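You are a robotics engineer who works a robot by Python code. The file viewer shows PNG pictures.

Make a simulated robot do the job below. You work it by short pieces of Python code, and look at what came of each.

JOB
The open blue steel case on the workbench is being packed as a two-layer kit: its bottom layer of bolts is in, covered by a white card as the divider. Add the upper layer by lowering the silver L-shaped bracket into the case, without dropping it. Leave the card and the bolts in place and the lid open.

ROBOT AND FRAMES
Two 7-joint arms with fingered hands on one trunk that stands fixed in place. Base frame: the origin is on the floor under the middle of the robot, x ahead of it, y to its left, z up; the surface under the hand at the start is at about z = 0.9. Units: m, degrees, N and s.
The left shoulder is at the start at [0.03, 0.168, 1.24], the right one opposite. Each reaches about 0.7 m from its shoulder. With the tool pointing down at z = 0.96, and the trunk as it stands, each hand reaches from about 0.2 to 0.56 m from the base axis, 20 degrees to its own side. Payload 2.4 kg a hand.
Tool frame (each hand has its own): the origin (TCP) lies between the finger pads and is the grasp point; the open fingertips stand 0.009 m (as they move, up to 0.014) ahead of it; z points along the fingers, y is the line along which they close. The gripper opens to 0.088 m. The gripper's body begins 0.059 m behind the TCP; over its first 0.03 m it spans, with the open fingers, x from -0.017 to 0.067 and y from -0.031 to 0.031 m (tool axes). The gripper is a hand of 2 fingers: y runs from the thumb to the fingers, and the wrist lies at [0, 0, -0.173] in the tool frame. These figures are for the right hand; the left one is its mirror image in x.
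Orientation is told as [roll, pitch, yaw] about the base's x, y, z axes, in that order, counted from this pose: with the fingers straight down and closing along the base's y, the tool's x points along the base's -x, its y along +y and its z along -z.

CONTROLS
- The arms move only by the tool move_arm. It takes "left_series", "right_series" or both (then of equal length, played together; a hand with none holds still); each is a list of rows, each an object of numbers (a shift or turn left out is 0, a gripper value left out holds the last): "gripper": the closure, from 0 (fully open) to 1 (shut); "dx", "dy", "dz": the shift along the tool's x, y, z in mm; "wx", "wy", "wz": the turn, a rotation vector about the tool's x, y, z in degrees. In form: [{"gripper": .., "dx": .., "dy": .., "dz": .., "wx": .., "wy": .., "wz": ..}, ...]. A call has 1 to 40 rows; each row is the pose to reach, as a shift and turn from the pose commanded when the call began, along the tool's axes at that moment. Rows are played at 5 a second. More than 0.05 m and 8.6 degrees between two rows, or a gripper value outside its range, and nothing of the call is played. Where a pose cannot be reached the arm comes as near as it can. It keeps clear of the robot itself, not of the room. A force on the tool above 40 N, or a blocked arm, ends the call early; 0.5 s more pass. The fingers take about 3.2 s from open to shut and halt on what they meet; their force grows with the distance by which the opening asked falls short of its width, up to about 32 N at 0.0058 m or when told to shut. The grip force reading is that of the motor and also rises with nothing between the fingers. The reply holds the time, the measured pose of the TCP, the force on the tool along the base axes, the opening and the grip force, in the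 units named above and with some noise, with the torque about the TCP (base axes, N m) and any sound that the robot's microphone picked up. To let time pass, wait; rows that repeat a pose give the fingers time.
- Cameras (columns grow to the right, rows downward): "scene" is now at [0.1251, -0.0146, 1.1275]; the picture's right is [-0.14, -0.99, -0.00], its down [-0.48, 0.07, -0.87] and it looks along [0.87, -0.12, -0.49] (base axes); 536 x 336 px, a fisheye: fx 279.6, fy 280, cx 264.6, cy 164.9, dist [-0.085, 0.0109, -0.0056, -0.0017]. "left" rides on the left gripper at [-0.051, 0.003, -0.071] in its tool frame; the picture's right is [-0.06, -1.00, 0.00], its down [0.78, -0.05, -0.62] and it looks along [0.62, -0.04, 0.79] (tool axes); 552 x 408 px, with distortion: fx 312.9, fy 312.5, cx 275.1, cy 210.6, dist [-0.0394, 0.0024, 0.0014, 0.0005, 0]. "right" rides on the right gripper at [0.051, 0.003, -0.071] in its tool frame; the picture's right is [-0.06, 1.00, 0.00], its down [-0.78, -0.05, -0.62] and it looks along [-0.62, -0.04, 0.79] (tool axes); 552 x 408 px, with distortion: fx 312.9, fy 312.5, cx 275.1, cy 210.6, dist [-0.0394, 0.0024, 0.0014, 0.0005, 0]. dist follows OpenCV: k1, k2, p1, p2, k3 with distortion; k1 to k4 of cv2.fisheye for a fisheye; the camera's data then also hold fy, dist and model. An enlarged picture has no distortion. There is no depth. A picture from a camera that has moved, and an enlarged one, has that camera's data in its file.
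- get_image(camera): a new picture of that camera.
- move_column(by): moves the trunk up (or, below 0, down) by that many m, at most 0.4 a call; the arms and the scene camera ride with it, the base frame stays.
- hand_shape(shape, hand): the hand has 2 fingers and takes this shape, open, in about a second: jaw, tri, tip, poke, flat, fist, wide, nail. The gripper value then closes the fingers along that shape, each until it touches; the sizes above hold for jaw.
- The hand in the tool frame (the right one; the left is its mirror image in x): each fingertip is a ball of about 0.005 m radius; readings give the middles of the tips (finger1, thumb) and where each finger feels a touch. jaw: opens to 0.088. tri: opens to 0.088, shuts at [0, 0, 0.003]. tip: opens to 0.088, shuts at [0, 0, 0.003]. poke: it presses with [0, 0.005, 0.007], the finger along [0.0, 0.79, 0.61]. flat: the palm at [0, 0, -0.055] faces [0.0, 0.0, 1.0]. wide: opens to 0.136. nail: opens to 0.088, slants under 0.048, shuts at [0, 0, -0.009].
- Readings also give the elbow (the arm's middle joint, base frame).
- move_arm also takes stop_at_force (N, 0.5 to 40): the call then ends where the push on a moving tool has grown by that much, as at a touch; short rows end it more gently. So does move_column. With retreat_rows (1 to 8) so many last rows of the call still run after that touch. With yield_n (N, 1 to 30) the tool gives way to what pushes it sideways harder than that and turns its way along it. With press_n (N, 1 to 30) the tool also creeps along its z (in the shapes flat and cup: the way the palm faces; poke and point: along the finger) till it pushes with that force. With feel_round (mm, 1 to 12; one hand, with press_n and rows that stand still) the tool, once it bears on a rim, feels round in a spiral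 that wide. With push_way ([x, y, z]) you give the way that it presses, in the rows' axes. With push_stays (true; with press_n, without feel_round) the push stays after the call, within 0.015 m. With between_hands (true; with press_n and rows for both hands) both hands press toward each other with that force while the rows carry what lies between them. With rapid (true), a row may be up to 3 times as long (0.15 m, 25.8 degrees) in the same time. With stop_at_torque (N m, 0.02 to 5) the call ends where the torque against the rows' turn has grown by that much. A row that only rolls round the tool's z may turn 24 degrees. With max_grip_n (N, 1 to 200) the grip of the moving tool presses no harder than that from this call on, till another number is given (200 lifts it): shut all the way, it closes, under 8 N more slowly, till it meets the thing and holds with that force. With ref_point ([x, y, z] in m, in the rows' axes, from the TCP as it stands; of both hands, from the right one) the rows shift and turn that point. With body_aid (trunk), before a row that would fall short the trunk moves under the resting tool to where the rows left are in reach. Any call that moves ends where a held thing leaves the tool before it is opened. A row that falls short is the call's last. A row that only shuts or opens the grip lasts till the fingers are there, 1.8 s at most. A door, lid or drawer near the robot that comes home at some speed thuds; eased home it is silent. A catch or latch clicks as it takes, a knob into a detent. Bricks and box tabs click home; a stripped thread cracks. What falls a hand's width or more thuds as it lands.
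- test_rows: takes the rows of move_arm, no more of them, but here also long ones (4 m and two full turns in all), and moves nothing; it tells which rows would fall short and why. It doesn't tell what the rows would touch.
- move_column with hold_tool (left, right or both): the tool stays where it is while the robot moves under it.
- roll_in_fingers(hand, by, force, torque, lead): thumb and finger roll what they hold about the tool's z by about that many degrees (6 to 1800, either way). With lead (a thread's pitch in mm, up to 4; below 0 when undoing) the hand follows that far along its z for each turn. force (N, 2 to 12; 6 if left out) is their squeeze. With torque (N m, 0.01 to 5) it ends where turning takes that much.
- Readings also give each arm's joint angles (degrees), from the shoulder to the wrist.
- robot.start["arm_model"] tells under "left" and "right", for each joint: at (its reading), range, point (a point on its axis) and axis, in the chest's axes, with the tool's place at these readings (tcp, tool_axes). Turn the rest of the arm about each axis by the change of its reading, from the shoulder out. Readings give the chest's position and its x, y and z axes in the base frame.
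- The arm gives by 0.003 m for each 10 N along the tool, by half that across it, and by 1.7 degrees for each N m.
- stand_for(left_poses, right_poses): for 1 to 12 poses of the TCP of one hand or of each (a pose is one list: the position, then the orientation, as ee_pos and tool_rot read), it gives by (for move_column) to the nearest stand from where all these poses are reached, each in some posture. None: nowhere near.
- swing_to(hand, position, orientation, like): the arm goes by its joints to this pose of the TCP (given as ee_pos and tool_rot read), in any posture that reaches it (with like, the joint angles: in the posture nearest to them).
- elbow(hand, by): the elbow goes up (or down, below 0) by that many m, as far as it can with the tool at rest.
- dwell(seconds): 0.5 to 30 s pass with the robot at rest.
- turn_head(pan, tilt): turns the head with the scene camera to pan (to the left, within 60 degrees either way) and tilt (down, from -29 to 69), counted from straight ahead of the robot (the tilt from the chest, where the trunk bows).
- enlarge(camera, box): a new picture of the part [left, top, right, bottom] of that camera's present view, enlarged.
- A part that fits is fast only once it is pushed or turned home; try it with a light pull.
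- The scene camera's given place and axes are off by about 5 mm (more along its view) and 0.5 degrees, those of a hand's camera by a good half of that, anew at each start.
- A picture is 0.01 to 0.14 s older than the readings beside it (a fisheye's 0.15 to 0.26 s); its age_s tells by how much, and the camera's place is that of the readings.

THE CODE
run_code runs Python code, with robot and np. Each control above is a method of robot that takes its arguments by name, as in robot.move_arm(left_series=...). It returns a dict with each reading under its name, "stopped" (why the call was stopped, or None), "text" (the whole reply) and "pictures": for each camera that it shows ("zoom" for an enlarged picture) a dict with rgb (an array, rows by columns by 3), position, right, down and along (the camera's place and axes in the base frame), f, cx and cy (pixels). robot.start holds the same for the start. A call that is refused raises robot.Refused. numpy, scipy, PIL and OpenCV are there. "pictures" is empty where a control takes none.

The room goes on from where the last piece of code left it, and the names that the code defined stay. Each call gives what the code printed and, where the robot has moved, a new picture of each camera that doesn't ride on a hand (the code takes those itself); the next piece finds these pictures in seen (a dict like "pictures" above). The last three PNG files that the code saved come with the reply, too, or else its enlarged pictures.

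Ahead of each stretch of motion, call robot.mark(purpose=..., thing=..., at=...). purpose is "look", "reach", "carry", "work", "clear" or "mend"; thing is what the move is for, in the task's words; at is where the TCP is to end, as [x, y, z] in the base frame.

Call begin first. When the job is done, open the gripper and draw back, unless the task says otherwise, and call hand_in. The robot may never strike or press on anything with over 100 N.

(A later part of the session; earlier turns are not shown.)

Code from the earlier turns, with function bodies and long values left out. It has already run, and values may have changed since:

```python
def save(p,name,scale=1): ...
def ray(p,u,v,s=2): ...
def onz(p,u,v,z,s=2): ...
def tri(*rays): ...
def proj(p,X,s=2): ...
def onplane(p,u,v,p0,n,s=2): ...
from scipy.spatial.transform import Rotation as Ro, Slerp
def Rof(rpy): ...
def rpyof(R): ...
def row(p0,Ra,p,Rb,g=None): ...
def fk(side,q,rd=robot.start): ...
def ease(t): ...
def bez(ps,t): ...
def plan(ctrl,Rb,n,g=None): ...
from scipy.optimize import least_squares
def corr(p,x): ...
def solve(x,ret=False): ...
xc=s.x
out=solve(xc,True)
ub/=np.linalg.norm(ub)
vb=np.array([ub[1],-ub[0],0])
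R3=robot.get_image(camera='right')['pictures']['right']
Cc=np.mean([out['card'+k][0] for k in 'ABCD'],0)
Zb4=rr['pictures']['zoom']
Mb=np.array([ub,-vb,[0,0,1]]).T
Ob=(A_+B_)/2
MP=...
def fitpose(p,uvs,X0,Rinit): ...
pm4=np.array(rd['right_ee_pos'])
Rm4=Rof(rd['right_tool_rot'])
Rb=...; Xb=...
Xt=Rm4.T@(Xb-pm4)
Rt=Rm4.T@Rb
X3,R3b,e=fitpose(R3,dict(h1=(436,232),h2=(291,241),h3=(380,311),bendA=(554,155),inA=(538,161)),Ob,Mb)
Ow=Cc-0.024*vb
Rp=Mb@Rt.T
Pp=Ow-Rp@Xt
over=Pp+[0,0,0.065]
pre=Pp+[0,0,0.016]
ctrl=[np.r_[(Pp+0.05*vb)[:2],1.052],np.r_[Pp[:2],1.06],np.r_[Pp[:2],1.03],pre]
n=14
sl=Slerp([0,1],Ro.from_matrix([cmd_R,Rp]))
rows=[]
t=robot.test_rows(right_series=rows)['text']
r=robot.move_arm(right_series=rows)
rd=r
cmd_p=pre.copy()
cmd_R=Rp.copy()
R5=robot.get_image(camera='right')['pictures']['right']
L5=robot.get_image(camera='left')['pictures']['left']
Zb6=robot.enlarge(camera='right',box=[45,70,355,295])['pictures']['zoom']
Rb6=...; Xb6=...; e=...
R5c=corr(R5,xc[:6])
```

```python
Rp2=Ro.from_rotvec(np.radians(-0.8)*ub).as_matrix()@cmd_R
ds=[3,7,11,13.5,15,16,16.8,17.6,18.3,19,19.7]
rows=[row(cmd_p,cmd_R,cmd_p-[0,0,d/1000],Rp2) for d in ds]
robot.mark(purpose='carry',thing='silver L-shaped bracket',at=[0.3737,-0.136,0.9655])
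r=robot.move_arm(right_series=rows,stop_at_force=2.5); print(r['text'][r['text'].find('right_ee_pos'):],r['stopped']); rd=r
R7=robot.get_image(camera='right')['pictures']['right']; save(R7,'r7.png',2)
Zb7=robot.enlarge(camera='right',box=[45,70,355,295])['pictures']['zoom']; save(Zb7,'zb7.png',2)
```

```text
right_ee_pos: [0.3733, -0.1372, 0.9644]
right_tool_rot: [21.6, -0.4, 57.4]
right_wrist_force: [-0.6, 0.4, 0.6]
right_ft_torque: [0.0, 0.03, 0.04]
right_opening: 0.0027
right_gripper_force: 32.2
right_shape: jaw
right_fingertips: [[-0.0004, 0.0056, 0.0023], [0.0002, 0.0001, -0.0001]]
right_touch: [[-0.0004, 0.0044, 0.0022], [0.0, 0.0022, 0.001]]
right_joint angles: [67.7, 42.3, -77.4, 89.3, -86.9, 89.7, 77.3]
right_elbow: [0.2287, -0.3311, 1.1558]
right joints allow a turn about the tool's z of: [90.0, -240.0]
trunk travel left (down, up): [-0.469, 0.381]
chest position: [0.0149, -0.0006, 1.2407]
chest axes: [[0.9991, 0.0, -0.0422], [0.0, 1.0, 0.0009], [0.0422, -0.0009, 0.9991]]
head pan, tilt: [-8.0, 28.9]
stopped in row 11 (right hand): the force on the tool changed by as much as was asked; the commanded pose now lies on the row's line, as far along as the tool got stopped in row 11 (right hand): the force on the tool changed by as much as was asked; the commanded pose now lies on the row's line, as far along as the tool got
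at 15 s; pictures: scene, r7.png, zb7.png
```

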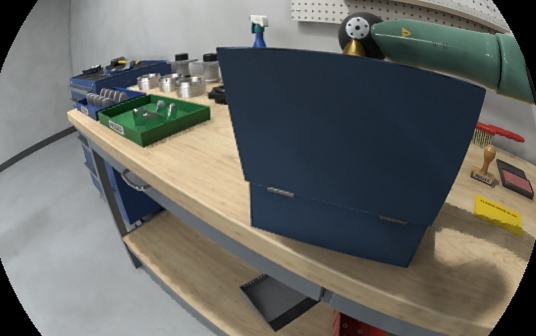

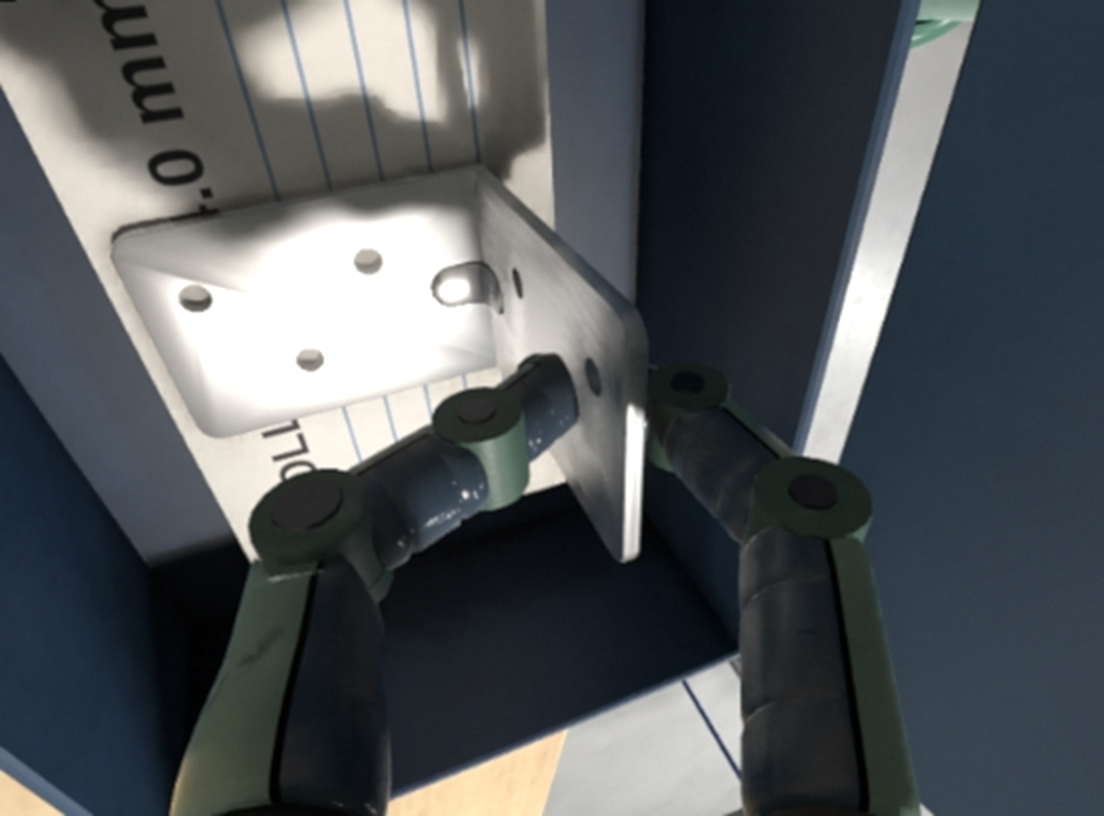

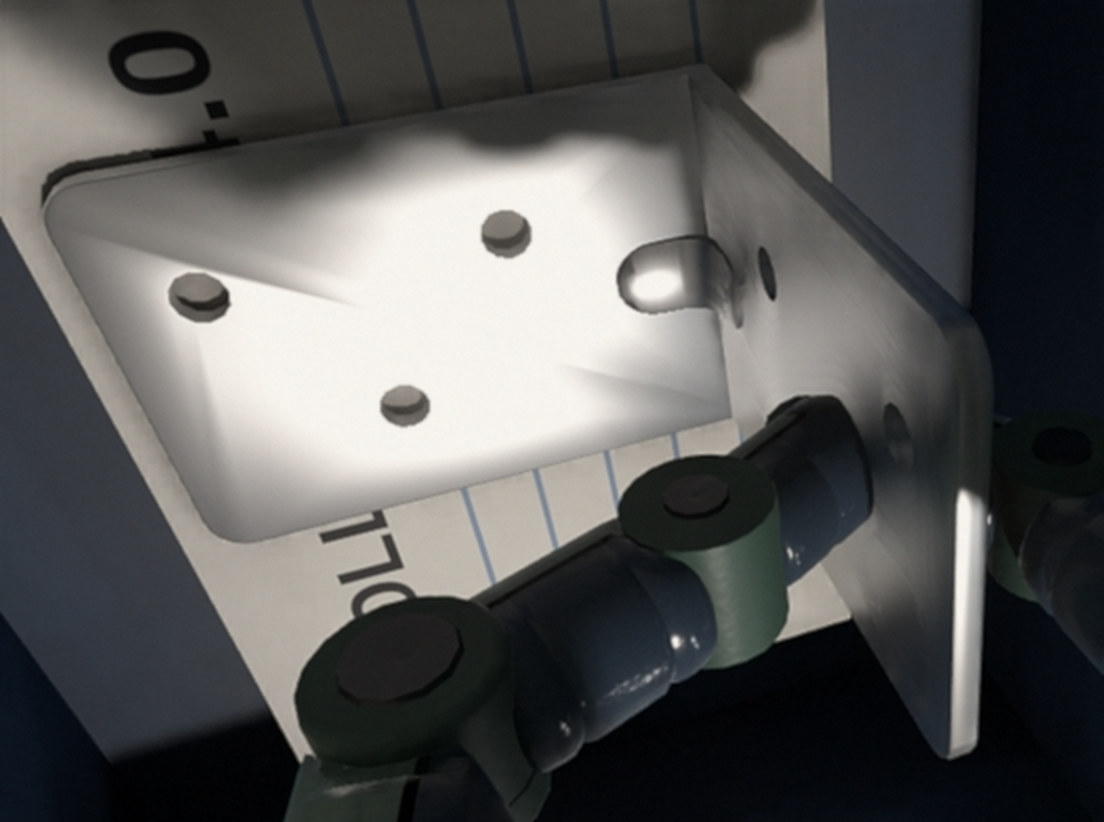

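```python
cmd_p=np.array(rd['right_ee_pos']); cmd_R=Rof(rd['right_tool_rot'])
endp=np.array([0.385,-0.215,1.11])
robot.mark(purpose='clear',thing='silver L-shaped bracket',at=[float(v) for v in endp])
r=robot.move_arm(right_series=[dict(gripper=0.66)]); print(r['text'][r['text'].find('right_ee_pos'):],r['stopped']); rd=r
R8=robot.get_image(camera='right')['pictures']['right']; save(R8,'r8.png',2)
```

```text
right_ee_pos: [0.3744, -0.1373, 0.9634]
right_tool_rot: [21.6, -0.4, 57.4]
right_wrist_force: [1.2, -0.4, 0.0]
right_mean force: [-0.04, -0.05, 0.57]
right_ft_torque: [0.0, 0.0, -0.02]
right_opening: 0.0296
right_gripper_force: 0.1
right_shape: jaw
right_fingertips: [[0.0, 0.02, 0.0048], [0.0005, -0.0212, 0.0031]]
right_joint angles: [67.6, 42.4, -77.4, 89.3, -86.9, 89.6, 77.2]
right_elbow: [0.2287, -0.3311, 1.1558]
right joints allow a turn about the tool's z of: [90.0, -240.0]
trunk travel left (down, up): [-0.469, 0.381]
chest position: [0.015, -0.0006, 1.2407]
chest axes: [[0.9991, 0.0, -0.0423], [0.0, 1.0, 0.0009], [0.0423, -0.0009, 0.9991]]
head pan, tilt: [-8.0, 28.9] None
at 16 s; pictures: scene, r8.png
```

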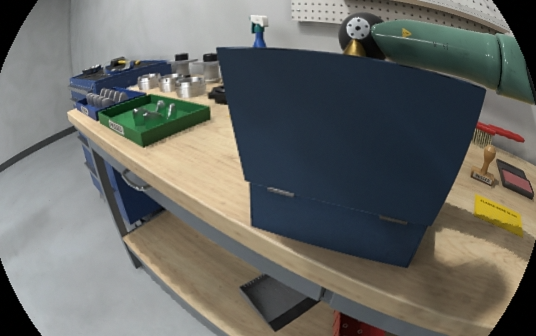

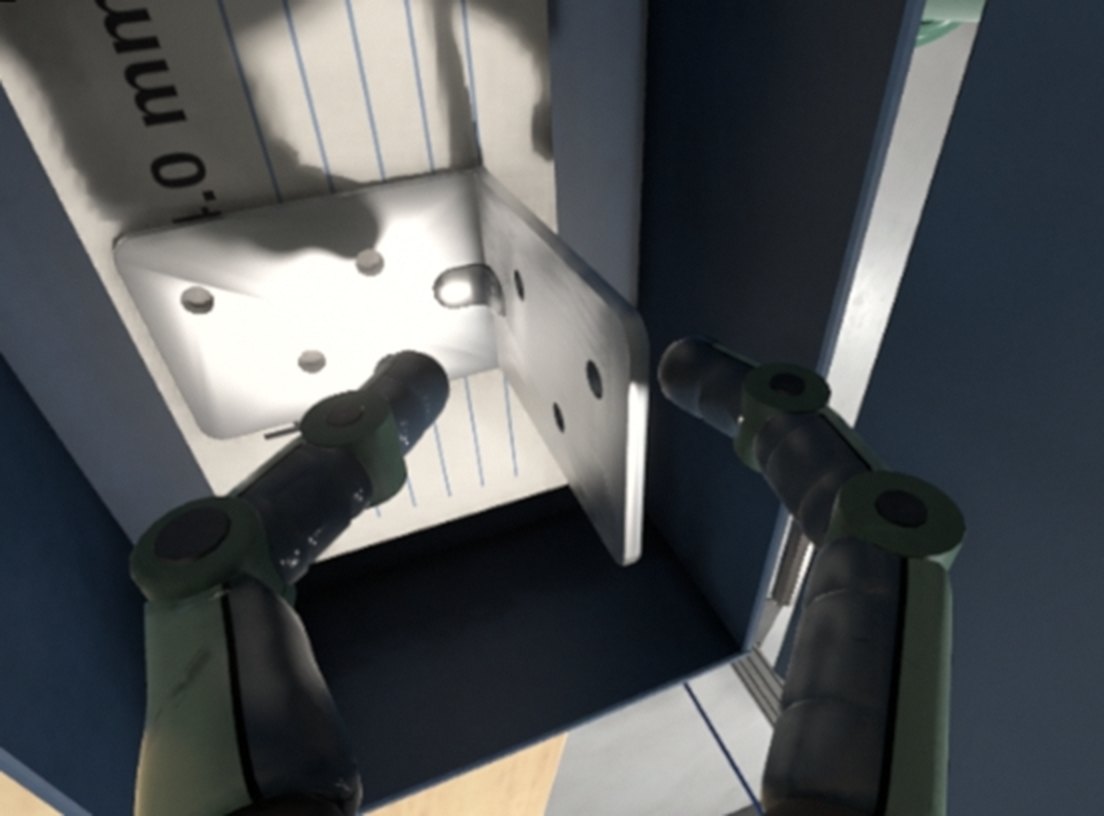

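```python
cmd_p=np.array([0.374,-0.1373,0.964])
Re=Rof([0,0,57.4]); n=12
ctrl=[cmd_p+[0,0,0.05],cmd_p+[0,0,0.11],endp]
sl=Slerp([0,1],Ro.from_matrix([cmd_R,Re])); rows=[]
for i in range(n):
    p=bez([cmd_p]+ctrl,ease((i+1)/n)); R=sl(ease(max(0,(i-2)/(n-3)))).as_matrix()
    rows.append(row(cmd_p,cmd_R,p,R,0.66 if i<4 else 0.0)); print(i,Mb.T@(p-cmd_p))
t=robot.test_rows(right_series=rows)['text']; print(t)
assert t.startswith('every row')
robot.mark(purpose='clear',thing='silver L-shaped bracket',at=[float(v) for v in endp])
r=robot.move_arm(right_series=rows); print(r['text'][r['text'].find('right_ee_pos'):],r['stopped']); rd=r
R9=robot.get_image(camera='right')['pictures']['right']; save(R9,'r9.png',2)
Zl9=robot.enlarge(camera='left',box=[210,0,552,260])['pictures']['zoom']; save(Zl9,'zl9.png',2)
print([proj(corr(R9,xc[:6]),out['card'+k][0]) for k in 'ABCD'])
```

```text
0 [-0.    -0.     0.003]
1 [-0.     -0.      0.0113]
2 [-0.0002 -0.0002  0.024 ]
3 [-0.001  -0.0009  0.0403]
4 [-0.0031 -0.0028  0.0589]
5 [-0.0074 -0.0065  0.0783]
6 [-0.0143 -0.0126  0.097 ]
7 [-0.024  -0.021   0.1138]
8 [-0.0354 -0.0311  0.1275]
9 [-0.0468 -0.0411  0.1376]
10 [-0.0555 -0.0488  0.1438]
11 [-0.059  -0.0518  0.146 ]
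every row is in reach
right fingertips at the last pose, as now bent (base frame): [[0.367, -0.204, 1.106], [0.402, -0.226, 1.108]]
right_ee_pos: [0.3841, -0.2146, 1.1102]
right_tool_rot: [-0.4, 0.2, 57.7]
right_wrist_force: [-0.1, 0.3, 0.5]
right_ft_torque: [-0.02, -0.02, 0.01]
right_opening: 0.0877
right_gripper_force: 0.0
right_shape: jaw
right_fingertips: [[-0.0005, 0.0496, 0.0043], [0.0001, -0.0497, 0.0032]]
right_joint angles: [84.8, 56.6, -70.9, 107.1, -90.8, 103.6, 81.9]
right_elbow: [0.2005, -0.3795, 1.2243]
right joints allow a turn about the tool's z of: [90.0, -250.0]
trunk travel left (down, up): [-0.469, 0.381]
chest position: [0.0148, -0.0009, 1.2407]
chest axes: [[0.9991, 0.0001, -0.0421], [0.0, 1.0, 0.0011], [0.0421, -0.0011, 0.9991]]
head pan, tilt: [-8.0, 28.9] None
[array([739.5398,  81.7036]), array([705.4263, 367.9298]), array([551.038, 373.153]), array([535.2577,  90.4357])]
at 19 s; pictures: scene, r9.png, zl9.png
```

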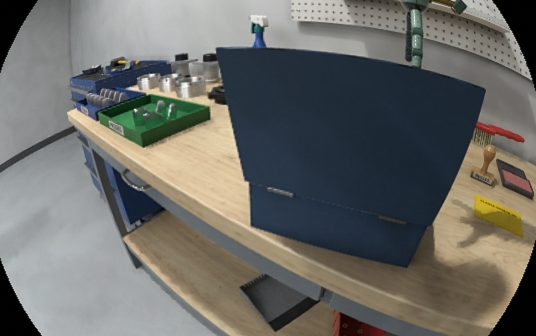

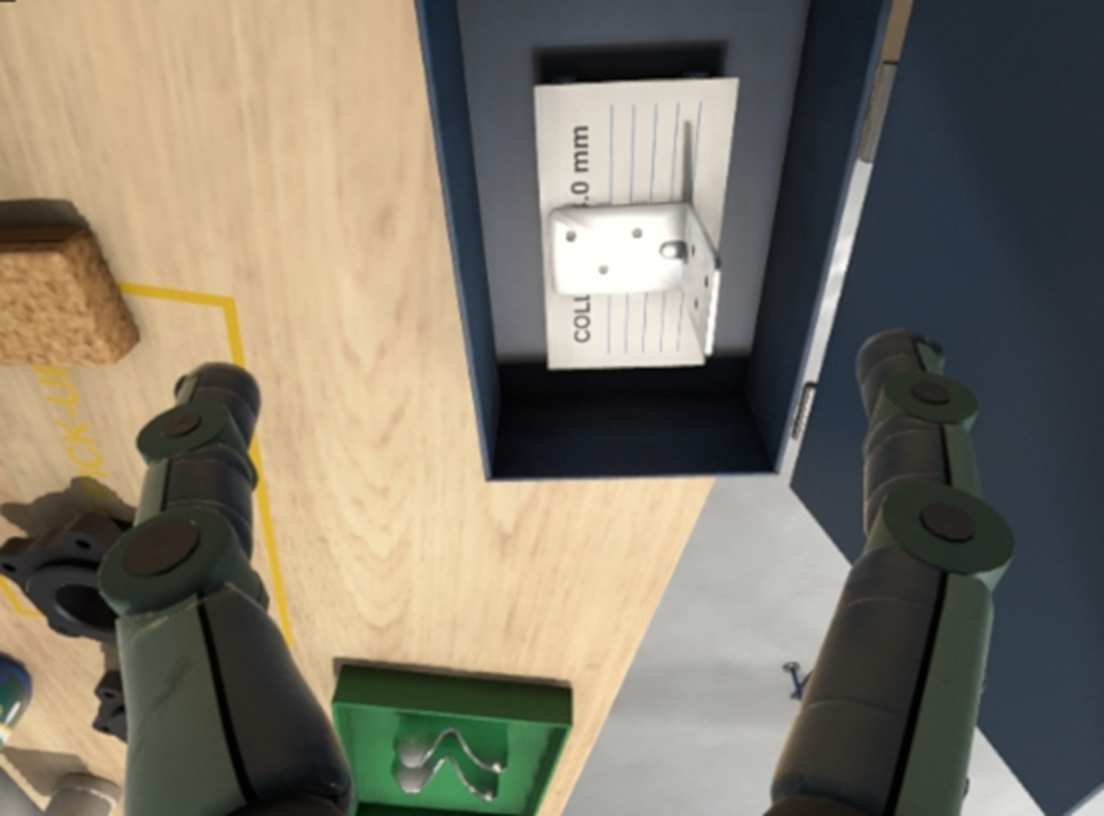

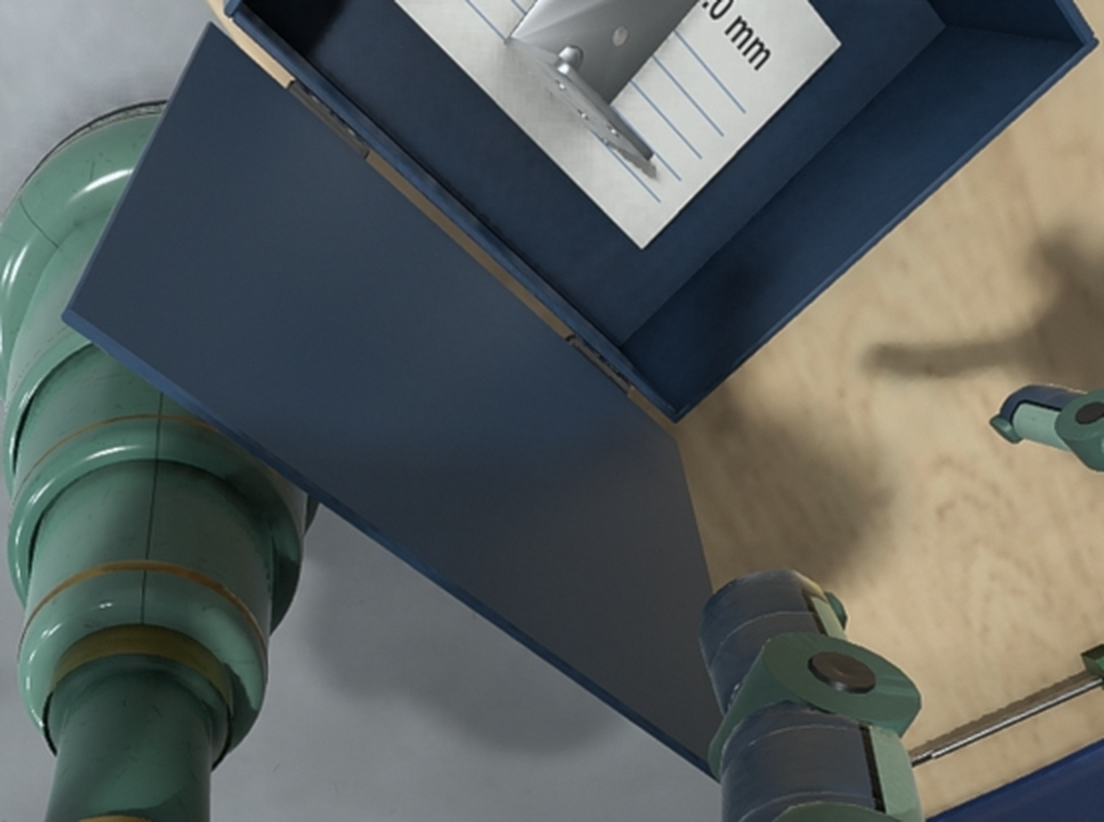

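Request:
hand_in()

```text
Handed in.
```

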